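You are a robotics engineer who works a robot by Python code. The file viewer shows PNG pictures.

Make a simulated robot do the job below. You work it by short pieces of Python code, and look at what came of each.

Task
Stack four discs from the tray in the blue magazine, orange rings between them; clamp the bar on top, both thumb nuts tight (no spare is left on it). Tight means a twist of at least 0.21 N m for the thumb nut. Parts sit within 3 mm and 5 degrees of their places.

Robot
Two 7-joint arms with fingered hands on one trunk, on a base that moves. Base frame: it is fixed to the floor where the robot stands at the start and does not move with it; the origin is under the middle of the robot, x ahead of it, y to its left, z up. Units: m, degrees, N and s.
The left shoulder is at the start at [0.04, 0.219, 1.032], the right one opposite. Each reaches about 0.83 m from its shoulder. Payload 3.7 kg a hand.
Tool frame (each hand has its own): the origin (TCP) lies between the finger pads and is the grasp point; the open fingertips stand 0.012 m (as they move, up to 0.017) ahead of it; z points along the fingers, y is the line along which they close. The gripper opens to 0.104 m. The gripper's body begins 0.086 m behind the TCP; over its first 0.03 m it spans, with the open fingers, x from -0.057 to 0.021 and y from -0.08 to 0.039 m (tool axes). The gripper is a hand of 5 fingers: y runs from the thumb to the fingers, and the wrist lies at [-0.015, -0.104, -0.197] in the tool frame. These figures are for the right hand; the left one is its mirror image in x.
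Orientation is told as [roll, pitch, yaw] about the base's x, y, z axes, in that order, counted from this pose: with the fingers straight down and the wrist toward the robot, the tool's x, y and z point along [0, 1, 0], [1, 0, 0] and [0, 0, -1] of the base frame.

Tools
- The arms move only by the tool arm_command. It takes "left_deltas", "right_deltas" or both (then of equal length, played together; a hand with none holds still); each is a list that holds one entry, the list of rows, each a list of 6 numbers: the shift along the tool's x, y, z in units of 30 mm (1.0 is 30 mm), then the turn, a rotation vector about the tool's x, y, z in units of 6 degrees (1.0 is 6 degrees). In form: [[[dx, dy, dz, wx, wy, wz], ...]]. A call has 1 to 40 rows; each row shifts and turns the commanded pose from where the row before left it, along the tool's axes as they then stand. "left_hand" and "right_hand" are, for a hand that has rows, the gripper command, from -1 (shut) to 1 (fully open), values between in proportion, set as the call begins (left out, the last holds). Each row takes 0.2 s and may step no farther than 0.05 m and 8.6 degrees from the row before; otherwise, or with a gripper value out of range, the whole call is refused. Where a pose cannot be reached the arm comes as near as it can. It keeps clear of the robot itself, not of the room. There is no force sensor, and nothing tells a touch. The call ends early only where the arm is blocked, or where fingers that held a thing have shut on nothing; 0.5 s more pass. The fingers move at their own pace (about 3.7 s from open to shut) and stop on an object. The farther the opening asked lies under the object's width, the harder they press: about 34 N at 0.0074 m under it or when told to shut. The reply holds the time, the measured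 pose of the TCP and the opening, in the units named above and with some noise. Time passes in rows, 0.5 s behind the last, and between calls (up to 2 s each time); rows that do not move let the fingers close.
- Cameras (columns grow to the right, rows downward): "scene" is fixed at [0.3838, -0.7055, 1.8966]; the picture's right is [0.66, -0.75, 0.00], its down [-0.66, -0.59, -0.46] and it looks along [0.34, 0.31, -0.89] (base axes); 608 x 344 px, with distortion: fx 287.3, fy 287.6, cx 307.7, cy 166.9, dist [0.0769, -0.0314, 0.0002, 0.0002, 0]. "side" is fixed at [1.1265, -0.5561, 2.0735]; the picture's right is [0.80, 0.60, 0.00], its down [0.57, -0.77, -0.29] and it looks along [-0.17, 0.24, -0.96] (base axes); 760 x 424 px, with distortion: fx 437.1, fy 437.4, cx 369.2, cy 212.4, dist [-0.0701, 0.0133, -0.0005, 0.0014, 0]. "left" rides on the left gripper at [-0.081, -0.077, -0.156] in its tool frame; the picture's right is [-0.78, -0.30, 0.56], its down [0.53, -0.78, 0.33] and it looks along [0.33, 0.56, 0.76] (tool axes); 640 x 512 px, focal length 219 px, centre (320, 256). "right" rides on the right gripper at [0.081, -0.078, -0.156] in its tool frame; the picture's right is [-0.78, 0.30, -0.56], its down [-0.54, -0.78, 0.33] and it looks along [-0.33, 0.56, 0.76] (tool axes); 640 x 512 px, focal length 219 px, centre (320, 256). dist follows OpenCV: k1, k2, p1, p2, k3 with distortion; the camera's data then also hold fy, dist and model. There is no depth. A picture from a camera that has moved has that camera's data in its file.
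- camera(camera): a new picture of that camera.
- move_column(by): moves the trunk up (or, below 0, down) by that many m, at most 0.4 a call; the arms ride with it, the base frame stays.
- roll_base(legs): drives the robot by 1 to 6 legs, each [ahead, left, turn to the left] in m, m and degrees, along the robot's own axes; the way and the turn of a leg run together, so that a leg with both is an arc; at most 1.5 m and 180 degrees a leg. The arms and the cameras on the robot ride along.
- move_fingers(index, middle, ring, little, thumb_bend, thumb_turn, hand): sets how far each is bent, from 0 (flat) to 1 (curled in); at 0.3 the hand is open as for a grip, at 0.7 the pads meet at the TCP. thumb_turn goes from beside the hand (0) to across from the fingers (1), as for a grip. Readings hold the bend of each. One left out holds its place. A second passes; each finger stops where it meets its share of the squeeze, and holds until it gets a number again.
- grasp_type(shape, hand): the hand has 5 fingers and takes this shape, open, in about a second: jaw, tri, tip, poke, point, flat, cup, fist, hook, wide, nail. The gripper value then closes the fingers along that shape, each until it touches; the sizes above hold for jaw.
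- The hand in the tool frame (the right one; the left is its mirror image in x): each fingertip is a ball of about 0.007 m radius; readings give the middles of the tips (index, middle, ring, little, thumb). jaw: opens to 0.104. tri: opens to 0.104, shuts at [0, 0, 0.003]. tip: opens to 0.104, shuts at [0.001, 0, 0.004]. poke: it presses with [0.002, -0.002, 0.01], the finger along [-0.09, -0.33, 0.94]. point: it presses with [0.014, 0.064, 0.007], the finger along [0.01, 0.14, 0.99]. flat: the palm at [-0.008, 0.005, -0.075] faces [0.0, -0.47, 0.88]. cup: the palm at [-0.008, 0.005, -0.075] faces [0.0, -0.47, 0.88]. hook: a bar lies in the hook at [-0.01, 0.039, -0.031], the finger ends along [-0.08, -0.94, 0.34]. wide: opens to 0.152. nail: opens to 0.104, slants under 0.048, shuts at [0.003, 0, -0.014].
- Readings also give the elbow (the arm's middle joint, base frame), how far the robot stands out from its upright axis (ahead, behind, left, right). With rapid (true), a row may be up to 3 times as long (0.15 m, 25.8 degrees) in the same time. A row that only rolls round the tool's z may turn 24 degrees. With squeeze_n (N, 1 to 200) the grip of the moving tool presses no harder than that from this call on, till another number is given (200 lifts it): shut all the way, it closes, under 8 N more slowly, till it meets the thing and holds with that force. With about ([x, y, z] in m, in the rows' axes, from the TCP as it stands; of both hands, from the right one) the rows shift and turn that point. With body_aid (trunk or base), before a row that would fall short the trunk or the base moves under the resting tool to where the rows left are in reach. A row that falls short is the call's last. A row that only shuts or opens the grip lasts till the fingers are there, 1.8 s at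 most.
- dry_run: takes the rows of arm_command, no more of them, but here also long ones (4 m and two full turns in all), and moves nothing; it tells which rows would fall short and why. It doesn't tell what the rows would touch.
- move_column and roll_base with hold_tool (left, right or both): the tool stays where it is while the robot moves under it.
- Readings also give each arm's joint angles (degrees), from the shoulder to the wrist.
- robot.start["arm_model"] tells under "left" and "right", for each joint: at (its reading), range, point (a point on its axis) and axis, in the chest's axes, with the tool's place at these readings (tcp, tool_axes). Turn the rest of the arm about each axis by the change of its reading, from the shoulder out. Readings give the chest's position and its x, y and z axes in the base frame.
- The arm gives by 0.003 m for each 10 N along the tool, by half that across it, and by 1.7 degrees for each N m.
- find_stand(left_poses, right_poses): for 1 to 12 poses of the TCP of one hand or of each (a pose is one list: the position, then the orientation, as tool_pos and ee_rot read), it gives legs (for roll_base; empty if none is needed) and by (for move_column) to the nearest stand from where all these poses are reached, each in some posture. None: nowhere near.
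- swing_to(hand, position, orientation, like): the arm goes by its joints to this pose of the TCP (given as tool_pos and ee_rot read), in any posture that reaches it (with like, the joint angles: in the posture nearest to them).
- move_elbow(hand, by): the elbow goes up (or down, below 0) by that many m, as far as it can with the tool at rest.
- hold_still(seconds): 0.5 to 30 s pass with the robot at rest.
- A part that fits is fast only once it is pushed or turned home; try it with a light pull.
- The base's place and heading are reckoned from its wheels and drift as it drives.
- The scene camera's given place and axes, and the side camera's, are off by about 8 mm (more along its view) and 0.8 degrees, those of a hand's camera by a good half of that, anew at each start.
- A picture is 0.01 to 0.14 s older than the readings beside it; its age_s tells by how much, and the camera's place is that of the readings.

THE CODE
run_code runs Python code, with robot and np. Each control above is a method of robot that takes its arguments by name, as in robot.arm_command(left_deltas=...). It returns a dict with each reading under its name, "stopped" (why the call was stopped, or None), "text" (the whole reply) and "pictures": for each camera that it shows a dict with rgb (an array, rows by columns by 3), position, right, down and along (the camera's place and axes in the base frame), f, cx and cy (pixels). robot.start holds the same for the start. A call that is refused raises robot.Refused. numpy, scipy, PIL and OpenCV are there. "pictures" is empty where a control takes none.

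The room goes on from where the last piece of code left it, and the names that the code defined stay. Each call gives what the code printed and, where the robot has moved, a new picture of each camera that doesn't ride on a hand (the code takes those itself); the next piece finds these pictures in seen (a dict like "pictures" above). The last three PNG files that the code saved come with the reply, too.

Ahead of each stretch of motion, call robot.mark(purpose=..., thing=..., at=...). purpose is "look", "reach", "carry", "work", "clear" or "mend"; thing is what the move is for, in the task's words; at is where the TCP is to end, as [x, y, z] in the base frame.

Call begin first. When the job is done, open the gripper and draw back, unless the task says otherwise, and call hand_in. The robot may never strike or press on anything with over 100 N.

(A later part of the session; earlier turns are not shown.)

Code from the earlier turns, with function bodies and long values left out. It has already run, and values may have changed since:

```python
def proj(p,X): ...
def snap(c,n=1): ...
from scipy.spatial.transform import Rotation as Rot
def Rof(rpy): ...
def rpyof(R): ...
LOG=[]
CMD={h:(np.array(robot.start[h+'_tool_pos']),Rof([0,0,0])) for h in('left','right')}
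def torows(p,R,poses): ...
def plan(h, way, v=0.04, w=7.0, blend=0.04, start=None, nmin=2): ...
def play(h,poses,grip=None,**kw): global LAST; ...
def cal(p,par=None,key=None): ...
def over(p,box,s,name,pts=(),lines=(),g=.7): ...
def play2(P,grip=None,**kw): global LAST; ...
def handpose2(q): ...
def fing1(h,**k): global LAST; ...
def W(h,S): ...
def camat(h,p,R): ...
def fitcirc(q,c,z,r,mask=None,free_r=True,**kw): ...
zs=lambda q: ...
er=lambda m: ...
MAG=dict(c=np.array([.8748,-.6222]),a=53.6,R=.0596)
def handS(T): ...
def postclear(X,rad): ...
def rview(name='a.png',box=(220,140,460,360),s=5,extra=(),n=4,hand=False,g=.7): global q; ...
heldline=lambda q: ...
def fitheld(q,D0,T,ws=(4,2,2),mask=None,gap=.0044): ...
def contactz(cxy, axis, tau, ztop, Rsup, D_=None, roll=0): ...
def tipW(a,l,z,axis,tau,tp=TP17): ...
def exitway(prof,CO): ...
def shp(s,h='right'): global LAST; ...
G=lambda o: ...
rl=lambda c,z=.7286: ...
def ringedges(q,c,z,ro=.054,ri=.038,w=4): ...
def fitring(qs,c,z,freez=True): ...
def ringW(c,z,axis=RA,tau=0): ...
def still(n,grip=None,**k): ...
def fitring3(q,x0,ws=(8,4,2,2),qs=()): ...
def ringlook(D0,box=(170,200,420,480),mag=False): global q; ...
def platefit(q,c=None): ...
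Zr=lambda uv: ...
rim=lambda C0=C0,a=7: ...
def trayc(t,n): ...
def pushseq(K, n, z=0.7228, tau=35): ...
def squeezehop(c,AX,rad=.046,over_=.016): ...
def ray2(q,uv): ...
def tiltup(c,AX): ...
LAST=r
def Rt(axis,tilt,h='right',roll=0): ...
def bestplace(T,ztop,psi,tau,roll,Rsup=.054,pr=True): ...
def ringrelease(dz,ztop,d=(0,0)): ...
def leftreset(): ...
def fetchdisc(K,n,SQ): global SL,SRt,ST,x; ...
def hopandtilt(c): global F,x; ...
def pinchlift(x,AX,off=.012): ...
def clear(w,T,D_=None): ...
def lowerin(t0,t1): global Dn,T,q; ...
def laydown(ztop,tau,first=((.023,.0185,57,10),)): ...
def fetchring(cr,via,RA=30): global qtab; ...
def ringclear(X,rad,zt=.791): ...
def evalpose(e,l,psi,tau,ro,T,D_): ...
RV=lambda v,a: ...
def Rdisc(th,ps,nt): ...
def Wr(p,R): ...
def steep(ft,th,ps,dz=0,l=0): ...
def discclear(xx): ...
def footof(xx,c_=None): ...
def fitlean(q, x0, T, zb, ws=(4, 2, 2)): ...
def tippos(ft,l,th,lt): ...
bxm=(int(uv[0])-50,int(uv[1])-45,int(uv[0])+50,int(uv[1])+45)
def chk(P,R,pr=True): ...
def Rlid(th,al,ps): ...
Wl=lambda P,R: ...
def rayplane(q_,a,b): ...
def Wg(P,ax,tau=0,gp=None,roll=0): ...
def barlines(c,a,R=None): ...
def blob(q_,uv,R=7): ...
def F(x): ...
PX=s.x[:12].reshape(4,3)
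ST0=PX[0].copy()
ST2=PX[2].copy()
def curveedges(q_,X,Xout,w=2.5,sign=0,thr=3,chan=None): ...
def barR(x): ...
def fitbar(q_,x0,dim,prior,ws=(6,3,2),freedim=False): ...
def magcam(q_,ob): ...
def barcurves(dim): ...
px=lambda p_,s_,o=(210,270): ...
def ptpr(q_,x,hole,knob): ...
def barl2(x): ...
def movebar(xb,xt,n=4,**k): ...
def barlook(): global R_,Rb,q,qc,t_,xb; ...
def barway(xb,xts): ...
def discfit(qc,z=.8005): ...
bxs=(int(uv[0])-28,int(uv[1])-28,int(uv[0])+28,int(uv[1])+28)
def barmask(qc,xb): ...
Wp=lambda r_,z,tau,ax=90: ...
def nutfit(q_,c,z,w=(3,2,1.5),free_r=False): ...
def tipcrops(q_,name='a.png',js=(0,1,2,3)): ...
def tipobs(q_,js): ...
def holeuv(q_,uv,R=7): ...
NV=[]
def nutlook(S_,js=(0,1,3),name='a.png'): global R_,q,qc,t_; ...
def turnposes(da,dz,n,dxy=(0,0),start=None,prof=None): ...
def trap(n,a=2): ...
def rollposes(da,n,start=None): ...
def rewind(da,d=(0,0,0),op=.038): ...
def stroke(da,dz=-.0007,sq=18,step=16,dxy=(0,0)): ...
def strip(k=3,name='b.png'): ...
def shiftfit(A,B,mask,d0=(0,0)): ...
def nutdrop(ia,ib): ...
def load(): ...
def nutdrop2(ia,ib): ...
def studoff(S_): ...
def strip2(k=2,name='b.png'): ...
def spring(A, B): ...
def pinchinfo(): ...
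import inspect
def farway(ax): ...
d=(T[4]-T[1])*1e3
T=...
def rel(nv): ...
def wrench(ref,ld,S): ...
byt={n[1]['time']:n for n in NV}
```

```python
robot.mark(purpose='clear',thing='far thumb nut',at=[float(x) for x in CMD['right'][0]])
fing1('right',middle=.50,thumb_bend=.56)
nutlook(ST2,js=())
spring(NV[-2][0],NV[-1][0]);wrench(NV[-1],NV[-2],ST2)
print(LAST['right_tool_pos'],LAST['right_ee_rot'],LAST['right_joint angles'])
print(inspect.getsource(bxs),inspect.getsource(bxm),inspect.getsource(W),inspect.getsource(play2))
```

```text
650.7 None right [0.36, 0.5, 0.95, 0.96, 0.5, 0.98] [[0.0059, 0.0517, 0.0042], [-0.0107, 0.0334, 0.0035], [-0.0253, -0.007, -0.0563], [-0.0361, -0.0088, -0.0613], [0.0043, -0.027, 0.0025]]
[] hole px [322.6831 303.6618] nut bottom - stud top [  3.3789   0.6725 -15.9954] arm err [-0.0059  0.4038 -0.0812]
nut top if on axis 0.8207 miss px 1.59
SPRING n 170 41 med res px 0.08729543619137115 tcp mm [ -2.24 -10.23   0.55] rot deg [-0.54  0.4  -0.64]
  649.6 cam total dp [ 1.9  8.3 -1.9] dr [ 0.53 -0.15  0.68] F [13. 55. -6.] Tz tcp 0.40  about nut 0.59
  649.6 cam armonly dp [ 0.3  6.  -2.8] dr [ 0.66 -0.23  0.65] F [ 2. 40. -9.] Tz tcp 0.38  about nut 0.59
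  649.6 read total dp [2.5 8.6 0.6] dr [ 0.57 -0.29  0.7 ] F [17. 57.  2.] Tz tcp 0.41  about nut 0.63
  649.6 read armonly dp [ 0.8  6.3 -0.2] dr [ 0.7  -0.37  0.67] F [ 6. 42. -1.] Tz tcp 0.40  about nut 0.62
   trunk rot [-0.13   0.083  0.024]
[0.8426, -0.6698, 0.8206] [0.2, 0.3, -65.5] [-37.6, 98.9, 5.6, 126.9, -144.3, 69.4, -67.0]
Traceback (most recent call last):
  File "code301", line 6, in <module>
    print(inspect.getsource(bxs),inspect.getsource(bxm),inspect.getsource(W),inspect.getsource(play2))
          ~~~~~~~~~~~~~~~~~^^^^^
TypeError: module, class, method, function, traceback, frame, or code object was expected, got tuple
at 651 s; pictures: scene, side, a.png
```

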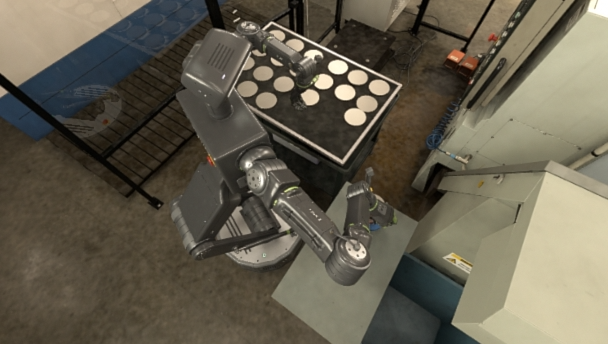

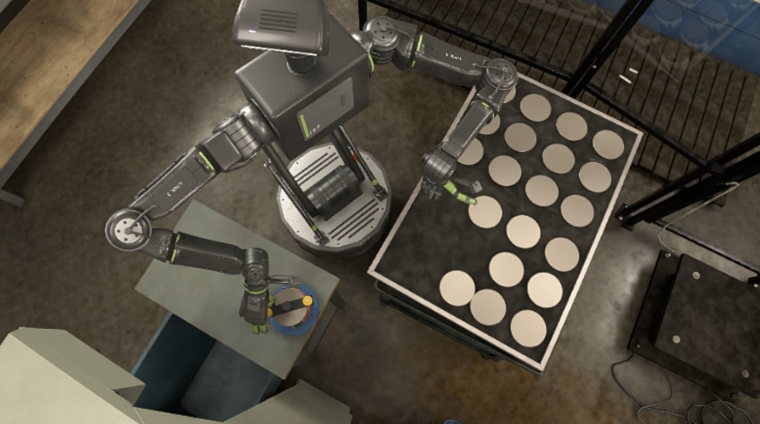

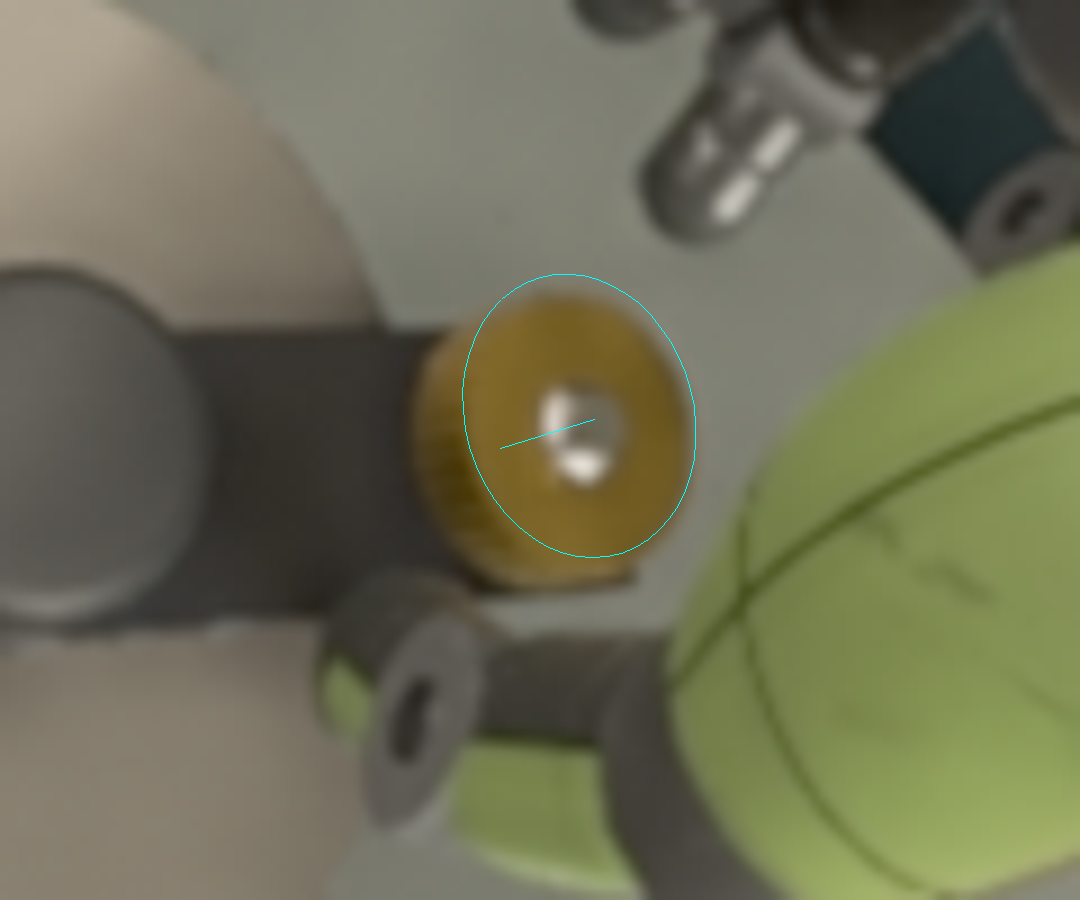

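```python
p,R=CMD['right'];e=rpyof(R)
for tgt,yaw in(([.76,-.55,.96],-65),([.80,-.50,.96],-65),([.74,-.62,.96],-66),([.76,-.55,.96],-45)):
    way=[np.r_[p[:2],.90,e],np.r_[tgt,0,0,yaw]]
    ps=plan('right',way,.035,6,.03);r=robot.dry_run(right_deltas=[torows(p,R,ps)]);print(tgt,yaw,len(ps),r['text'][:200],np.round([x[0] for x in ps],3).tolist())
print(bxs,bxm)
```

```text
[0.76, -0.55, 0.96] -65 10 right hand would fall short: row 6, 7, 8, 9, 10 (row 6: joint 4 at its end (1 is at the shoulder); short by 0.02 m and 0.0 degrees; the last pose is in reach with the trunk moved by -0.2 m; with body_ [[0.843, -0.67, 0.832], [0.843, -0.67, 0.852], [0.842, -0.669, 0.883], [0.832, -0.654, 0.907], [0.816, -0.631, 0.919], [0.8, -0.608, 0.931], [0.784, -0.585, 0.943], [0.771, -0.565, 0.952], [0.763, -0.554, 0.958], [0.76, -0.55, 0.96]]
[0.8, -0.5, 0.96] -65 10 right hand would fall short: row 6, 7, 8, 9, 10 (row 6: joint 4 at its end (1 is at the shoulder); short by 0.029 m and 0.0 degrees; the last pose is in reach with the trunk moved by -0.2 m; with body [[0.843, -0.67, 0.833], [0.843, -0.67, 0.856], [0.842, -0.666, 0.889], [0.836, -0.641, 0.91], [0.828, -0.61, 0.921], [0.82, -0.578, 0.932], [0.812, -0.547, 0.943], [0.805, -0.521, 0.953], [0.801, -0.505, 0.958], [0.8, -0.5, 0.96]]
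[0.74, -0.62, 0.96] -66 9 right hand would fall short: row 6, 7, 8, 9 (row 6: joint 4 at its end (1 is at the shoulder); short by 0.014 m and 0.0 degrees; the last pose is in reach with the trunk moved by -0.15 m; with body_ai [[0.843, -0.67, 0.832], [0.843, -0.67, 0.853], [0.841, -0.669, 0.884], [0.826, -0.662, 0.909], [0.802, -0.65, 0.924], [0.777, -0.638, 0.938], [0.756, -0.628, 0.95], [0.744, -0.622, 0.958], [0.74, -0.62, 0.96]]
[0.76, -0.55, 0.96] -45 10 right hand would fall short: row 6, 7, 8, 9, 10 (row 6: joint 4 at its end (1 is at the shoulder); short by 0.022 m and 3.0 degrees; the last pose is in reach with the trunk moved by -0.2 m; with body [[0.843, -0.67, 0.832], [0.843, -0.67, 0.852], [0.842, -0.669, 0.883], [0.832, -0.654, 0.907], [0.816, -0.631, 0.919], [0.8, -0.608, 0.931], [0.784, -0.585, 0.943], [0.771, -0.565, 0.952], [0.763, -0.554, 0.958], [0.76, -0.55, 0.96]]
(343, 179, 399, 235) (238, 262, 338, 352)
at 651 s; pictures: scene, side
```

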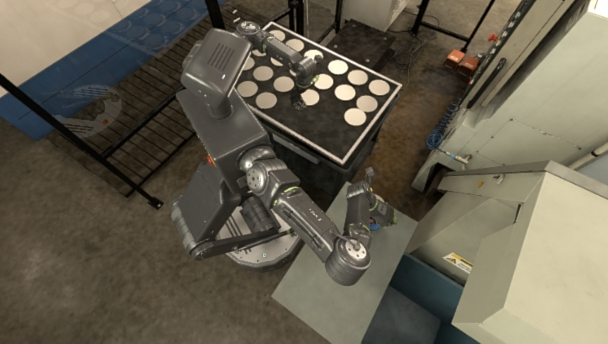

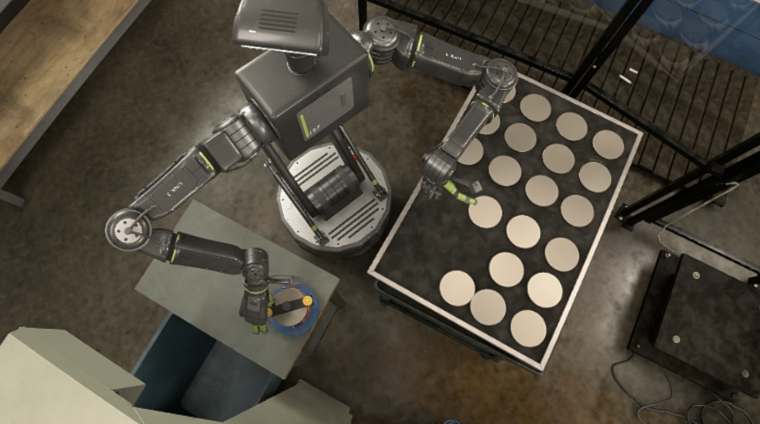

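```python
p,R=CMD['right'];e=rpyof(R)
tgt=[.78,-.71,.97]
ps=plan('right',[np.r_[p[:2],.90,e],np.r_[tgt,e]],.035,6,.03);r=robot.dry_run(right_deltas=[torows(p,R,ps)]);print(len(ps),r['text'][:200],np.round([x[0] for x in ps],3).tolist())
if r['text'].startswith('every row'):
    robot.mark(purpose='clear',thing='far thumb nut',at=tgt)
    k=next(i for i,x in enumerate(ps) if x[0][2]>.872)+1
    r=play('right',ps[:k])
    if not r['stopped']:
        QA=cal(snap('right',1))
        r=play('right',ps[k:],1.0)
    print(r['right_shape'],r['right_bend'] if 'right_bend' in r else '',r['right_gripper_width'],r['right_elbow'])
    snap('right',1);QB=cal(snap('right',8));QS=cal(snap('side',12));QC=cal(snap('scene',12))
    over(QB,(0,0,640,512),2,'a.png',g=.8);over(QS,bxm,10,'b.png',g=.8);over(QC,bxs,16,'c.png',g=.8)
```

```text
8 every row is in reach
right fingertips at the last pose, as now bent (base frame): [[0.806, -0.753, 0.964], [0.783, -0.744, 0.964], [0.753, -0.713, 1.024], [0.743, -0.717, 1.03], [0.771, -0.682, 0.965 [[0.843, -0.67, 0.832], [0.843, -0.67, 0.854], [0.841, -0.671, 0.886], [0.829, -0.679, 0.915], [0.81, -0.691, 0.937], [0.793, -0.702, 0.955], [0.783, -0.708, 0.966], [0.78, -0.71, 0.97]]
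t 651.8 stop None pos [0.8399, -0.6696, 0.8844] rot [0.3, 0.3, -65.5] err mm [-1.5  1.2 -1.7] w 0.0625 q [-28.1, 79.8, 20.1, 131.0, -139.1, 88.3, -91.2] chest z 1.1414
t 653.2 stop None pos [0.7793, -0.7105, 0.9686] rot [0.3, 0.3, -65.5] err mm [-0.7 -0.5 -1.4] w 0.0959 q [-30.4, 63.6, 52.6, 132.8, -131.4, 104.3, -119.2] chest z 1.1414
tri [0.31, 0.3, 0.95, 0.96, 0.35, 0.97] 0.0959 [0.4631, -0.6424, 1.0259]
at 670 s; pictures: scene, side, a.png, b.png, c.png
```

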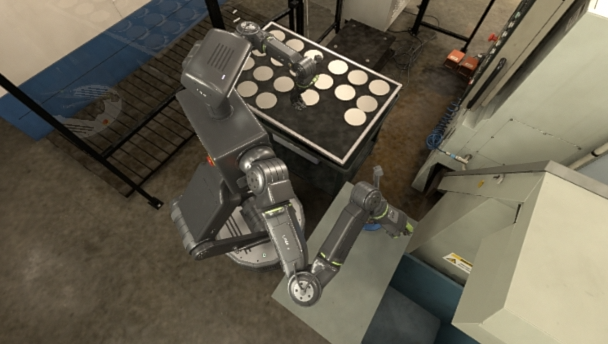

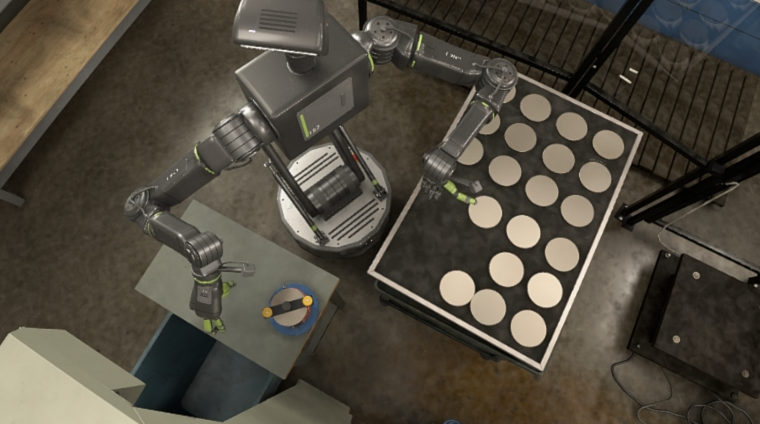

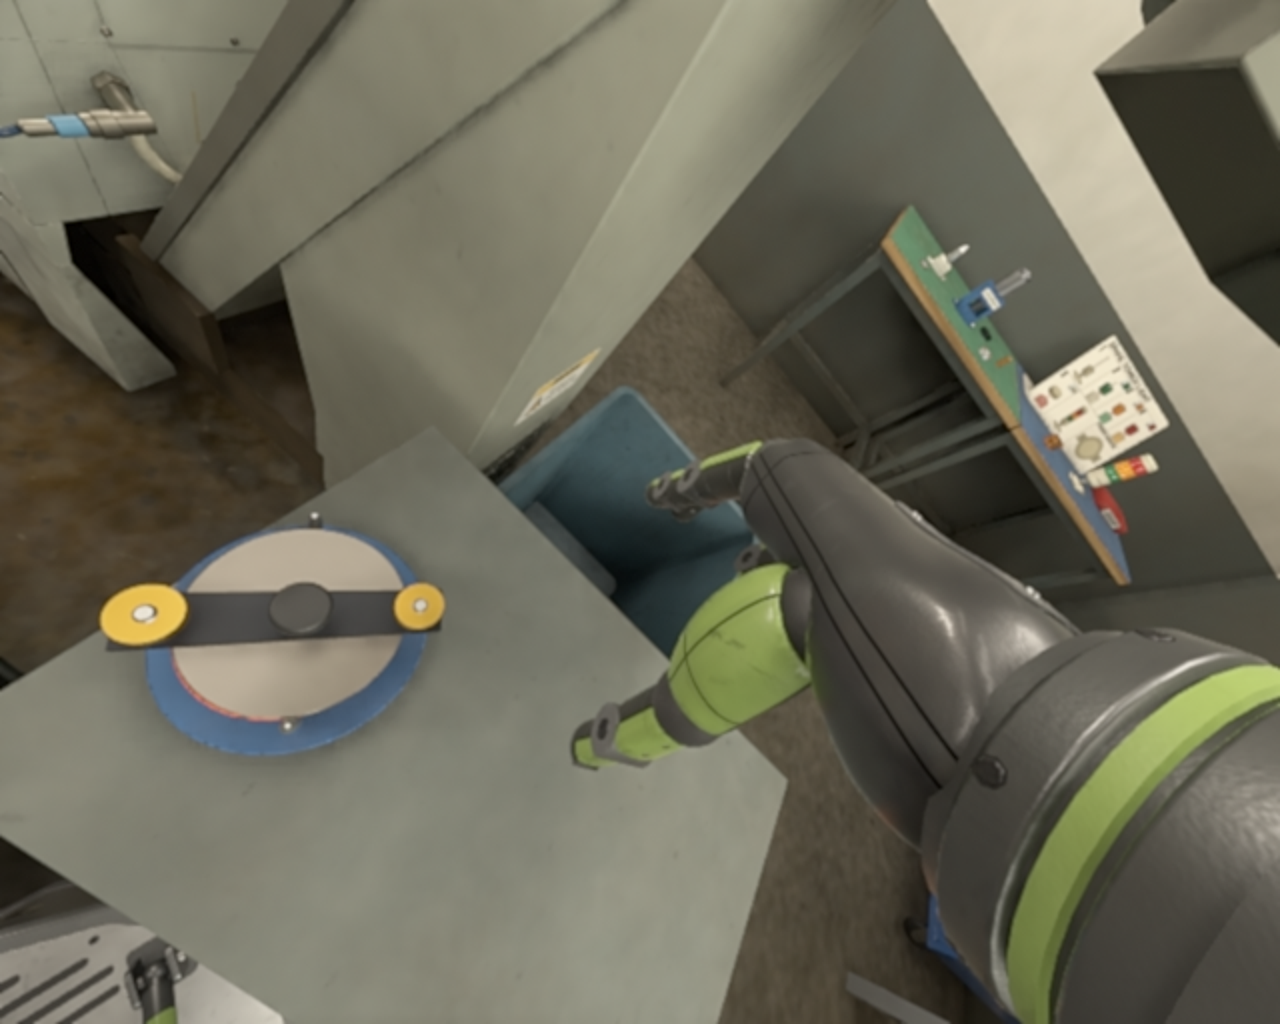

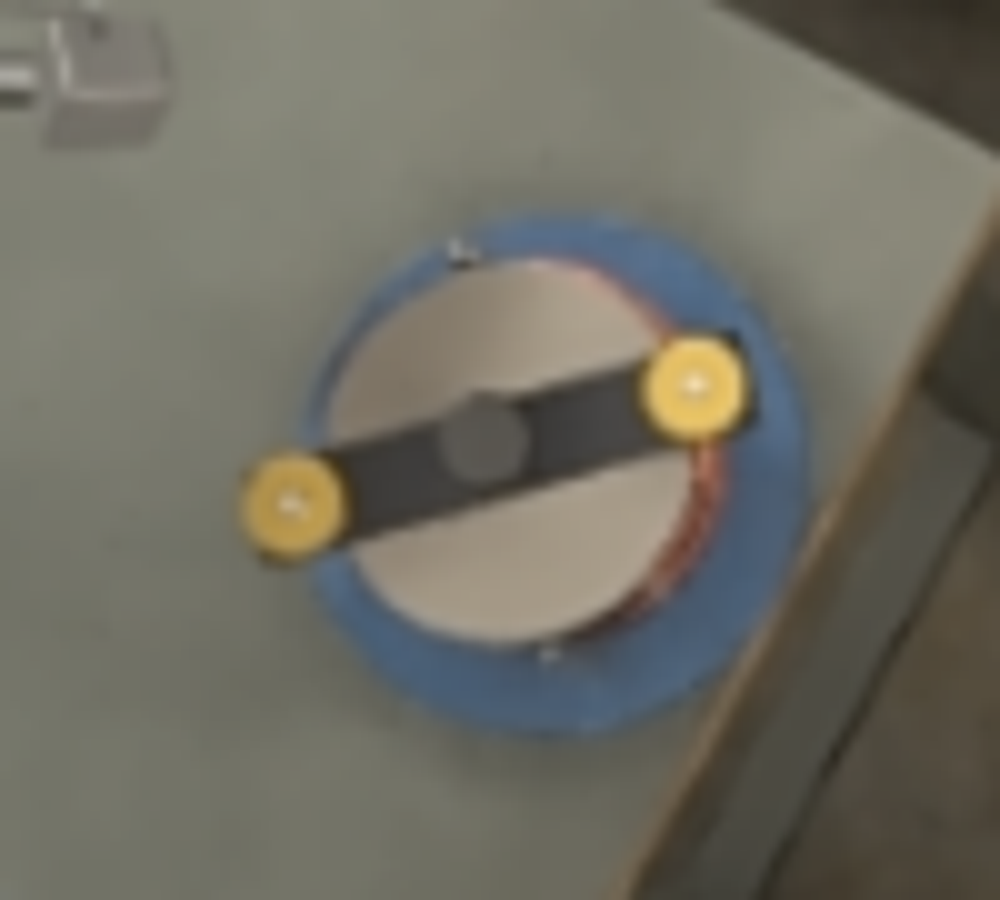

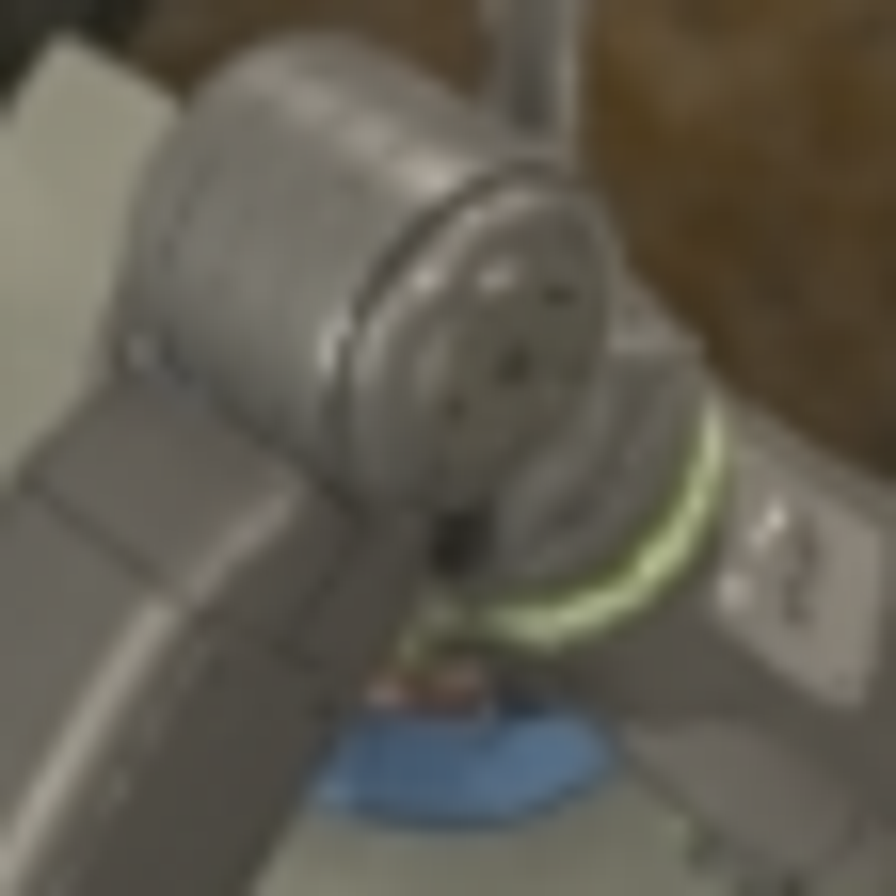

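```python
print(MAG)
def cc(c,z,r):a=np.radians(np.arange(0,361,4));return np.c_[c[0]+r*np.cos(a),c[1]+r*np.sin(a),np.full(len(a),z)]
L=[cc(ST0,.823,.0138),cc(ST2,.823,.0138),cc(MAG['c'],.802,.054)]+[cc(x,x[2],.002) for x in PX]
over(QB,(35,240,235,390),6,'a.png',g=.8,lines=L)
uv=proj(QA,np.r_[MAG['c'],.8]).ravel();u,v=[int(x) for x in uv]
over(QA,(max(0,u-140),v-90,u+110,v+100),5,'b.png',g=.8,lines=L)
from PIL import Image
a=robot.start['pictures']['side']['rgb'];b=QS['rgb']
Image.fromarray(np.vstack([a,b]).astype(np.uint8)).resize((1140,1272),Image.LANCZOS).save('c.png')
```

```text
{'c': array([ 0.8741, -0.6226]), 'a': 53.45, 'R': 0.0593}
at 670 s; pictures: a.png, b.png, c.png
```

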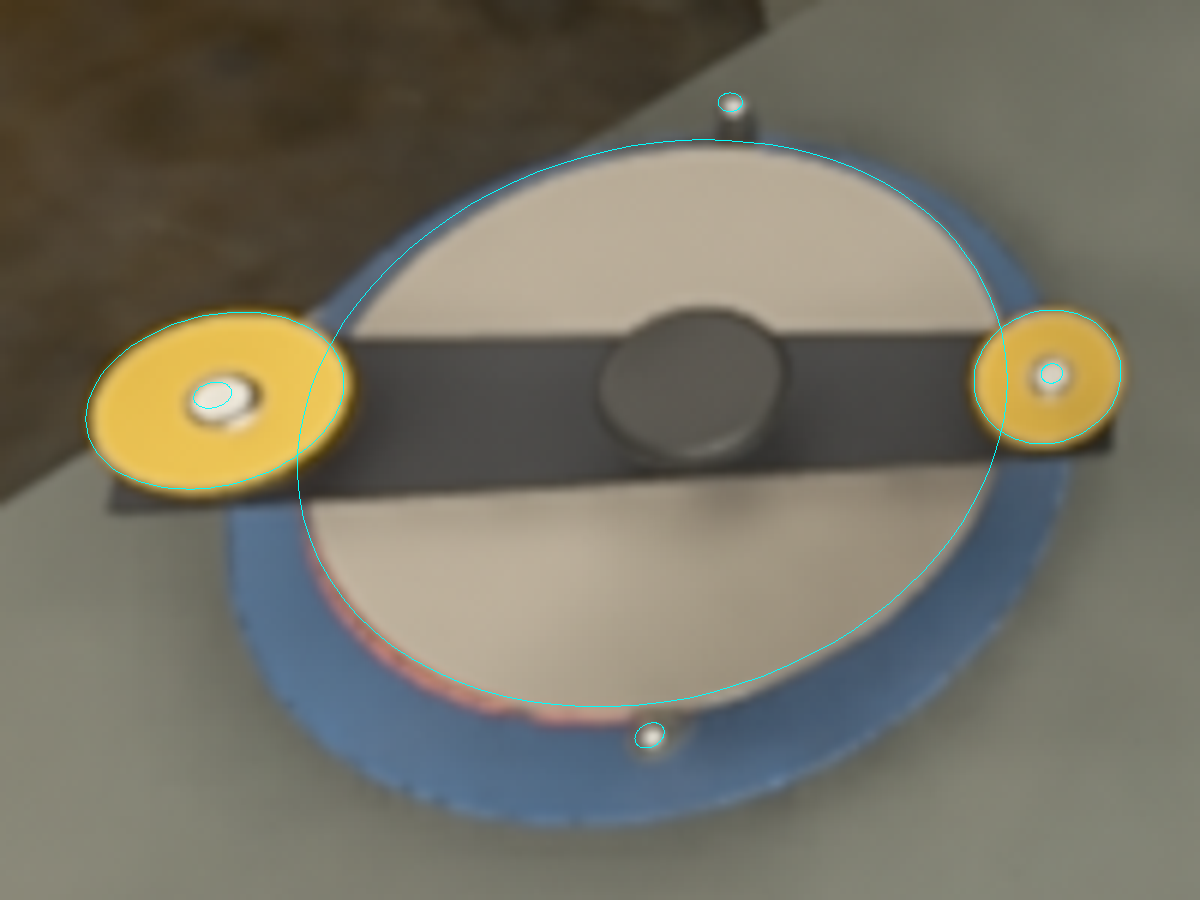

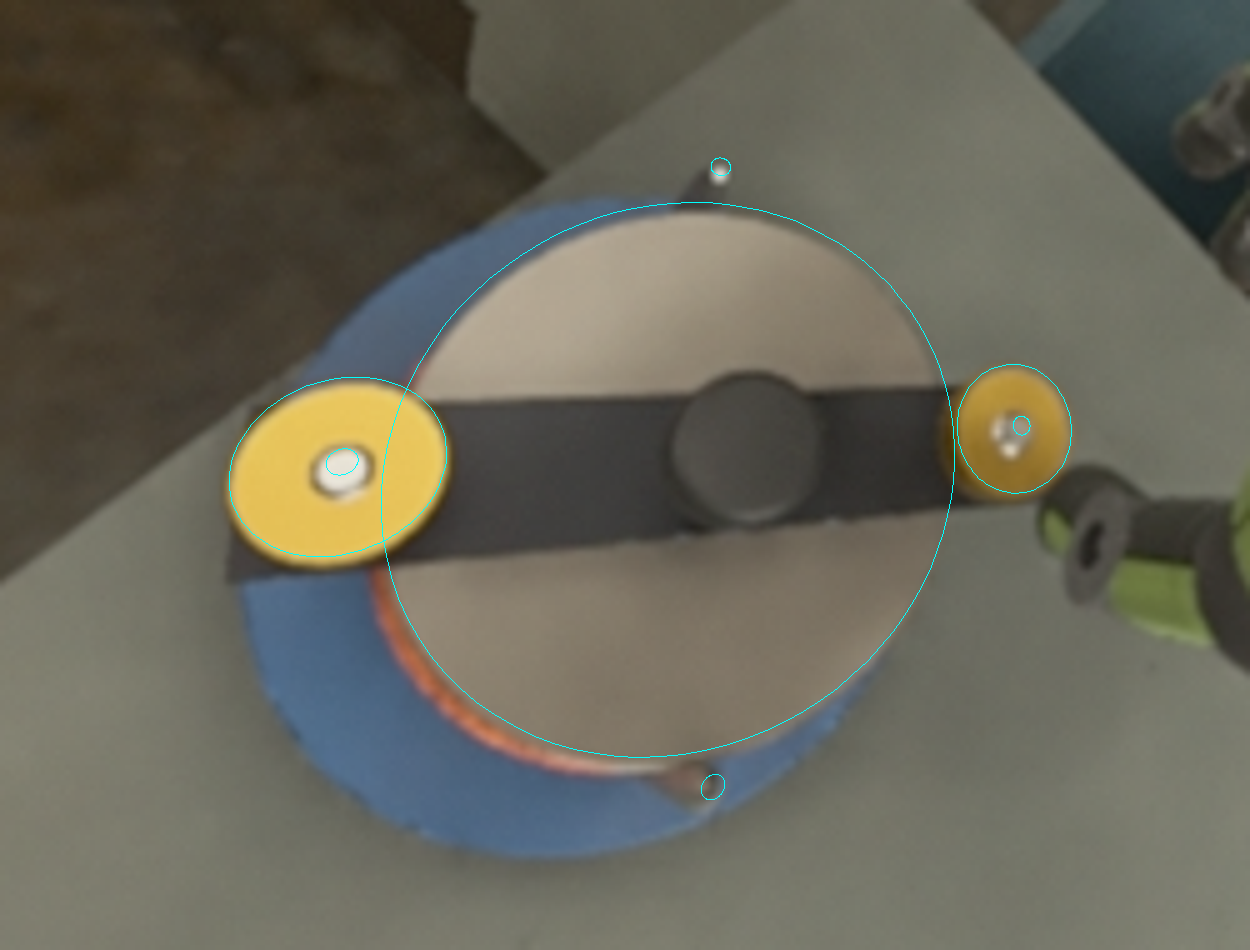

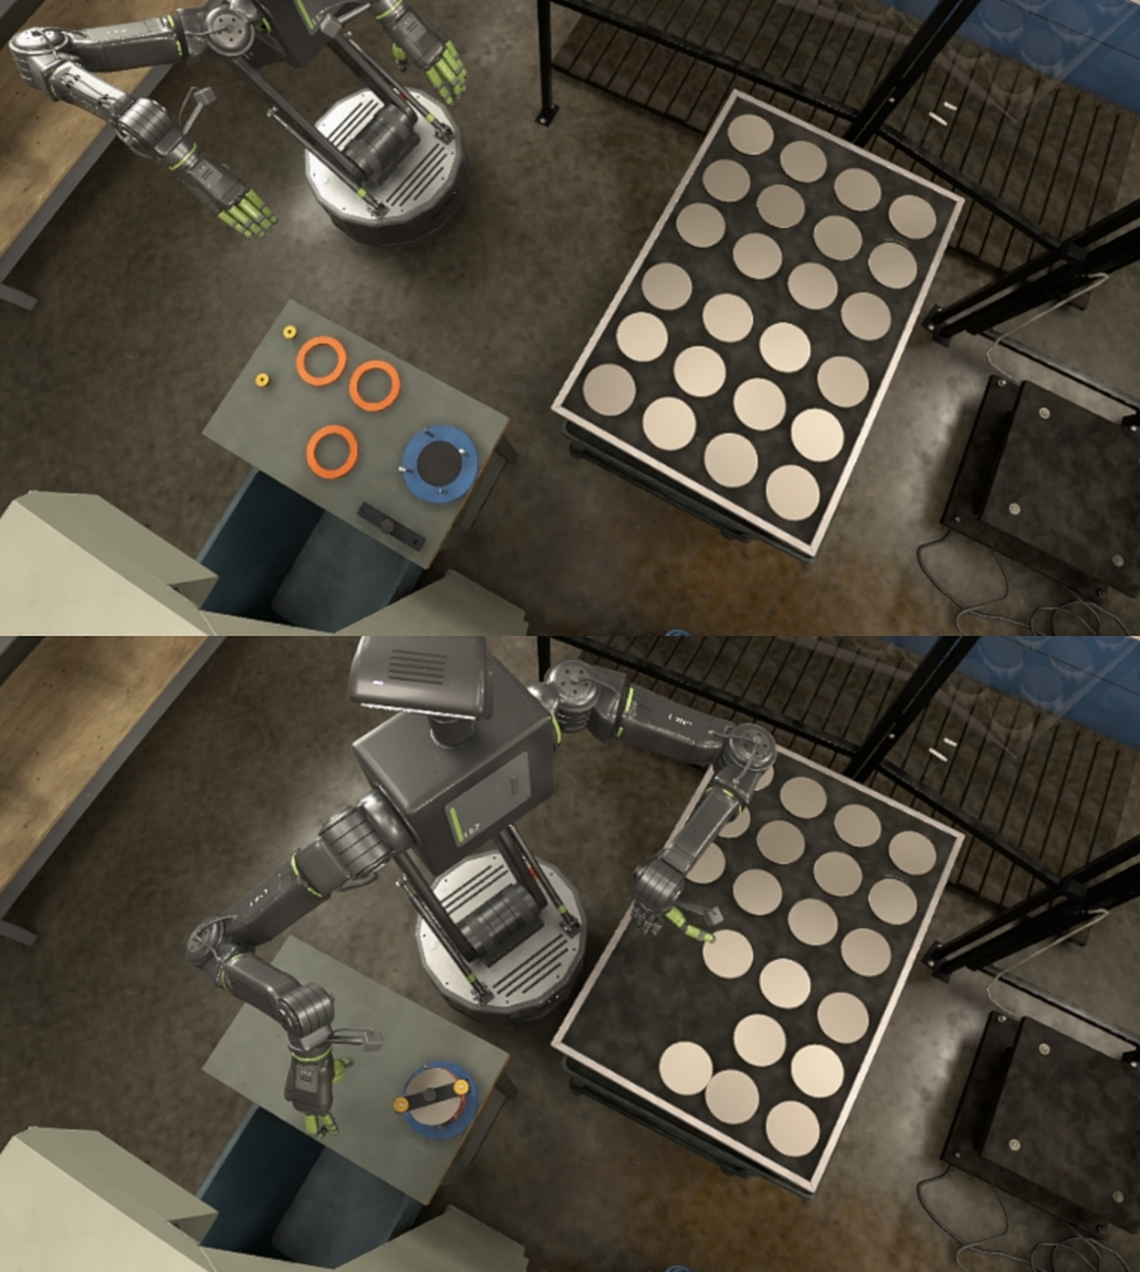

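Request:
hand_in()

```text
Handed in.
```

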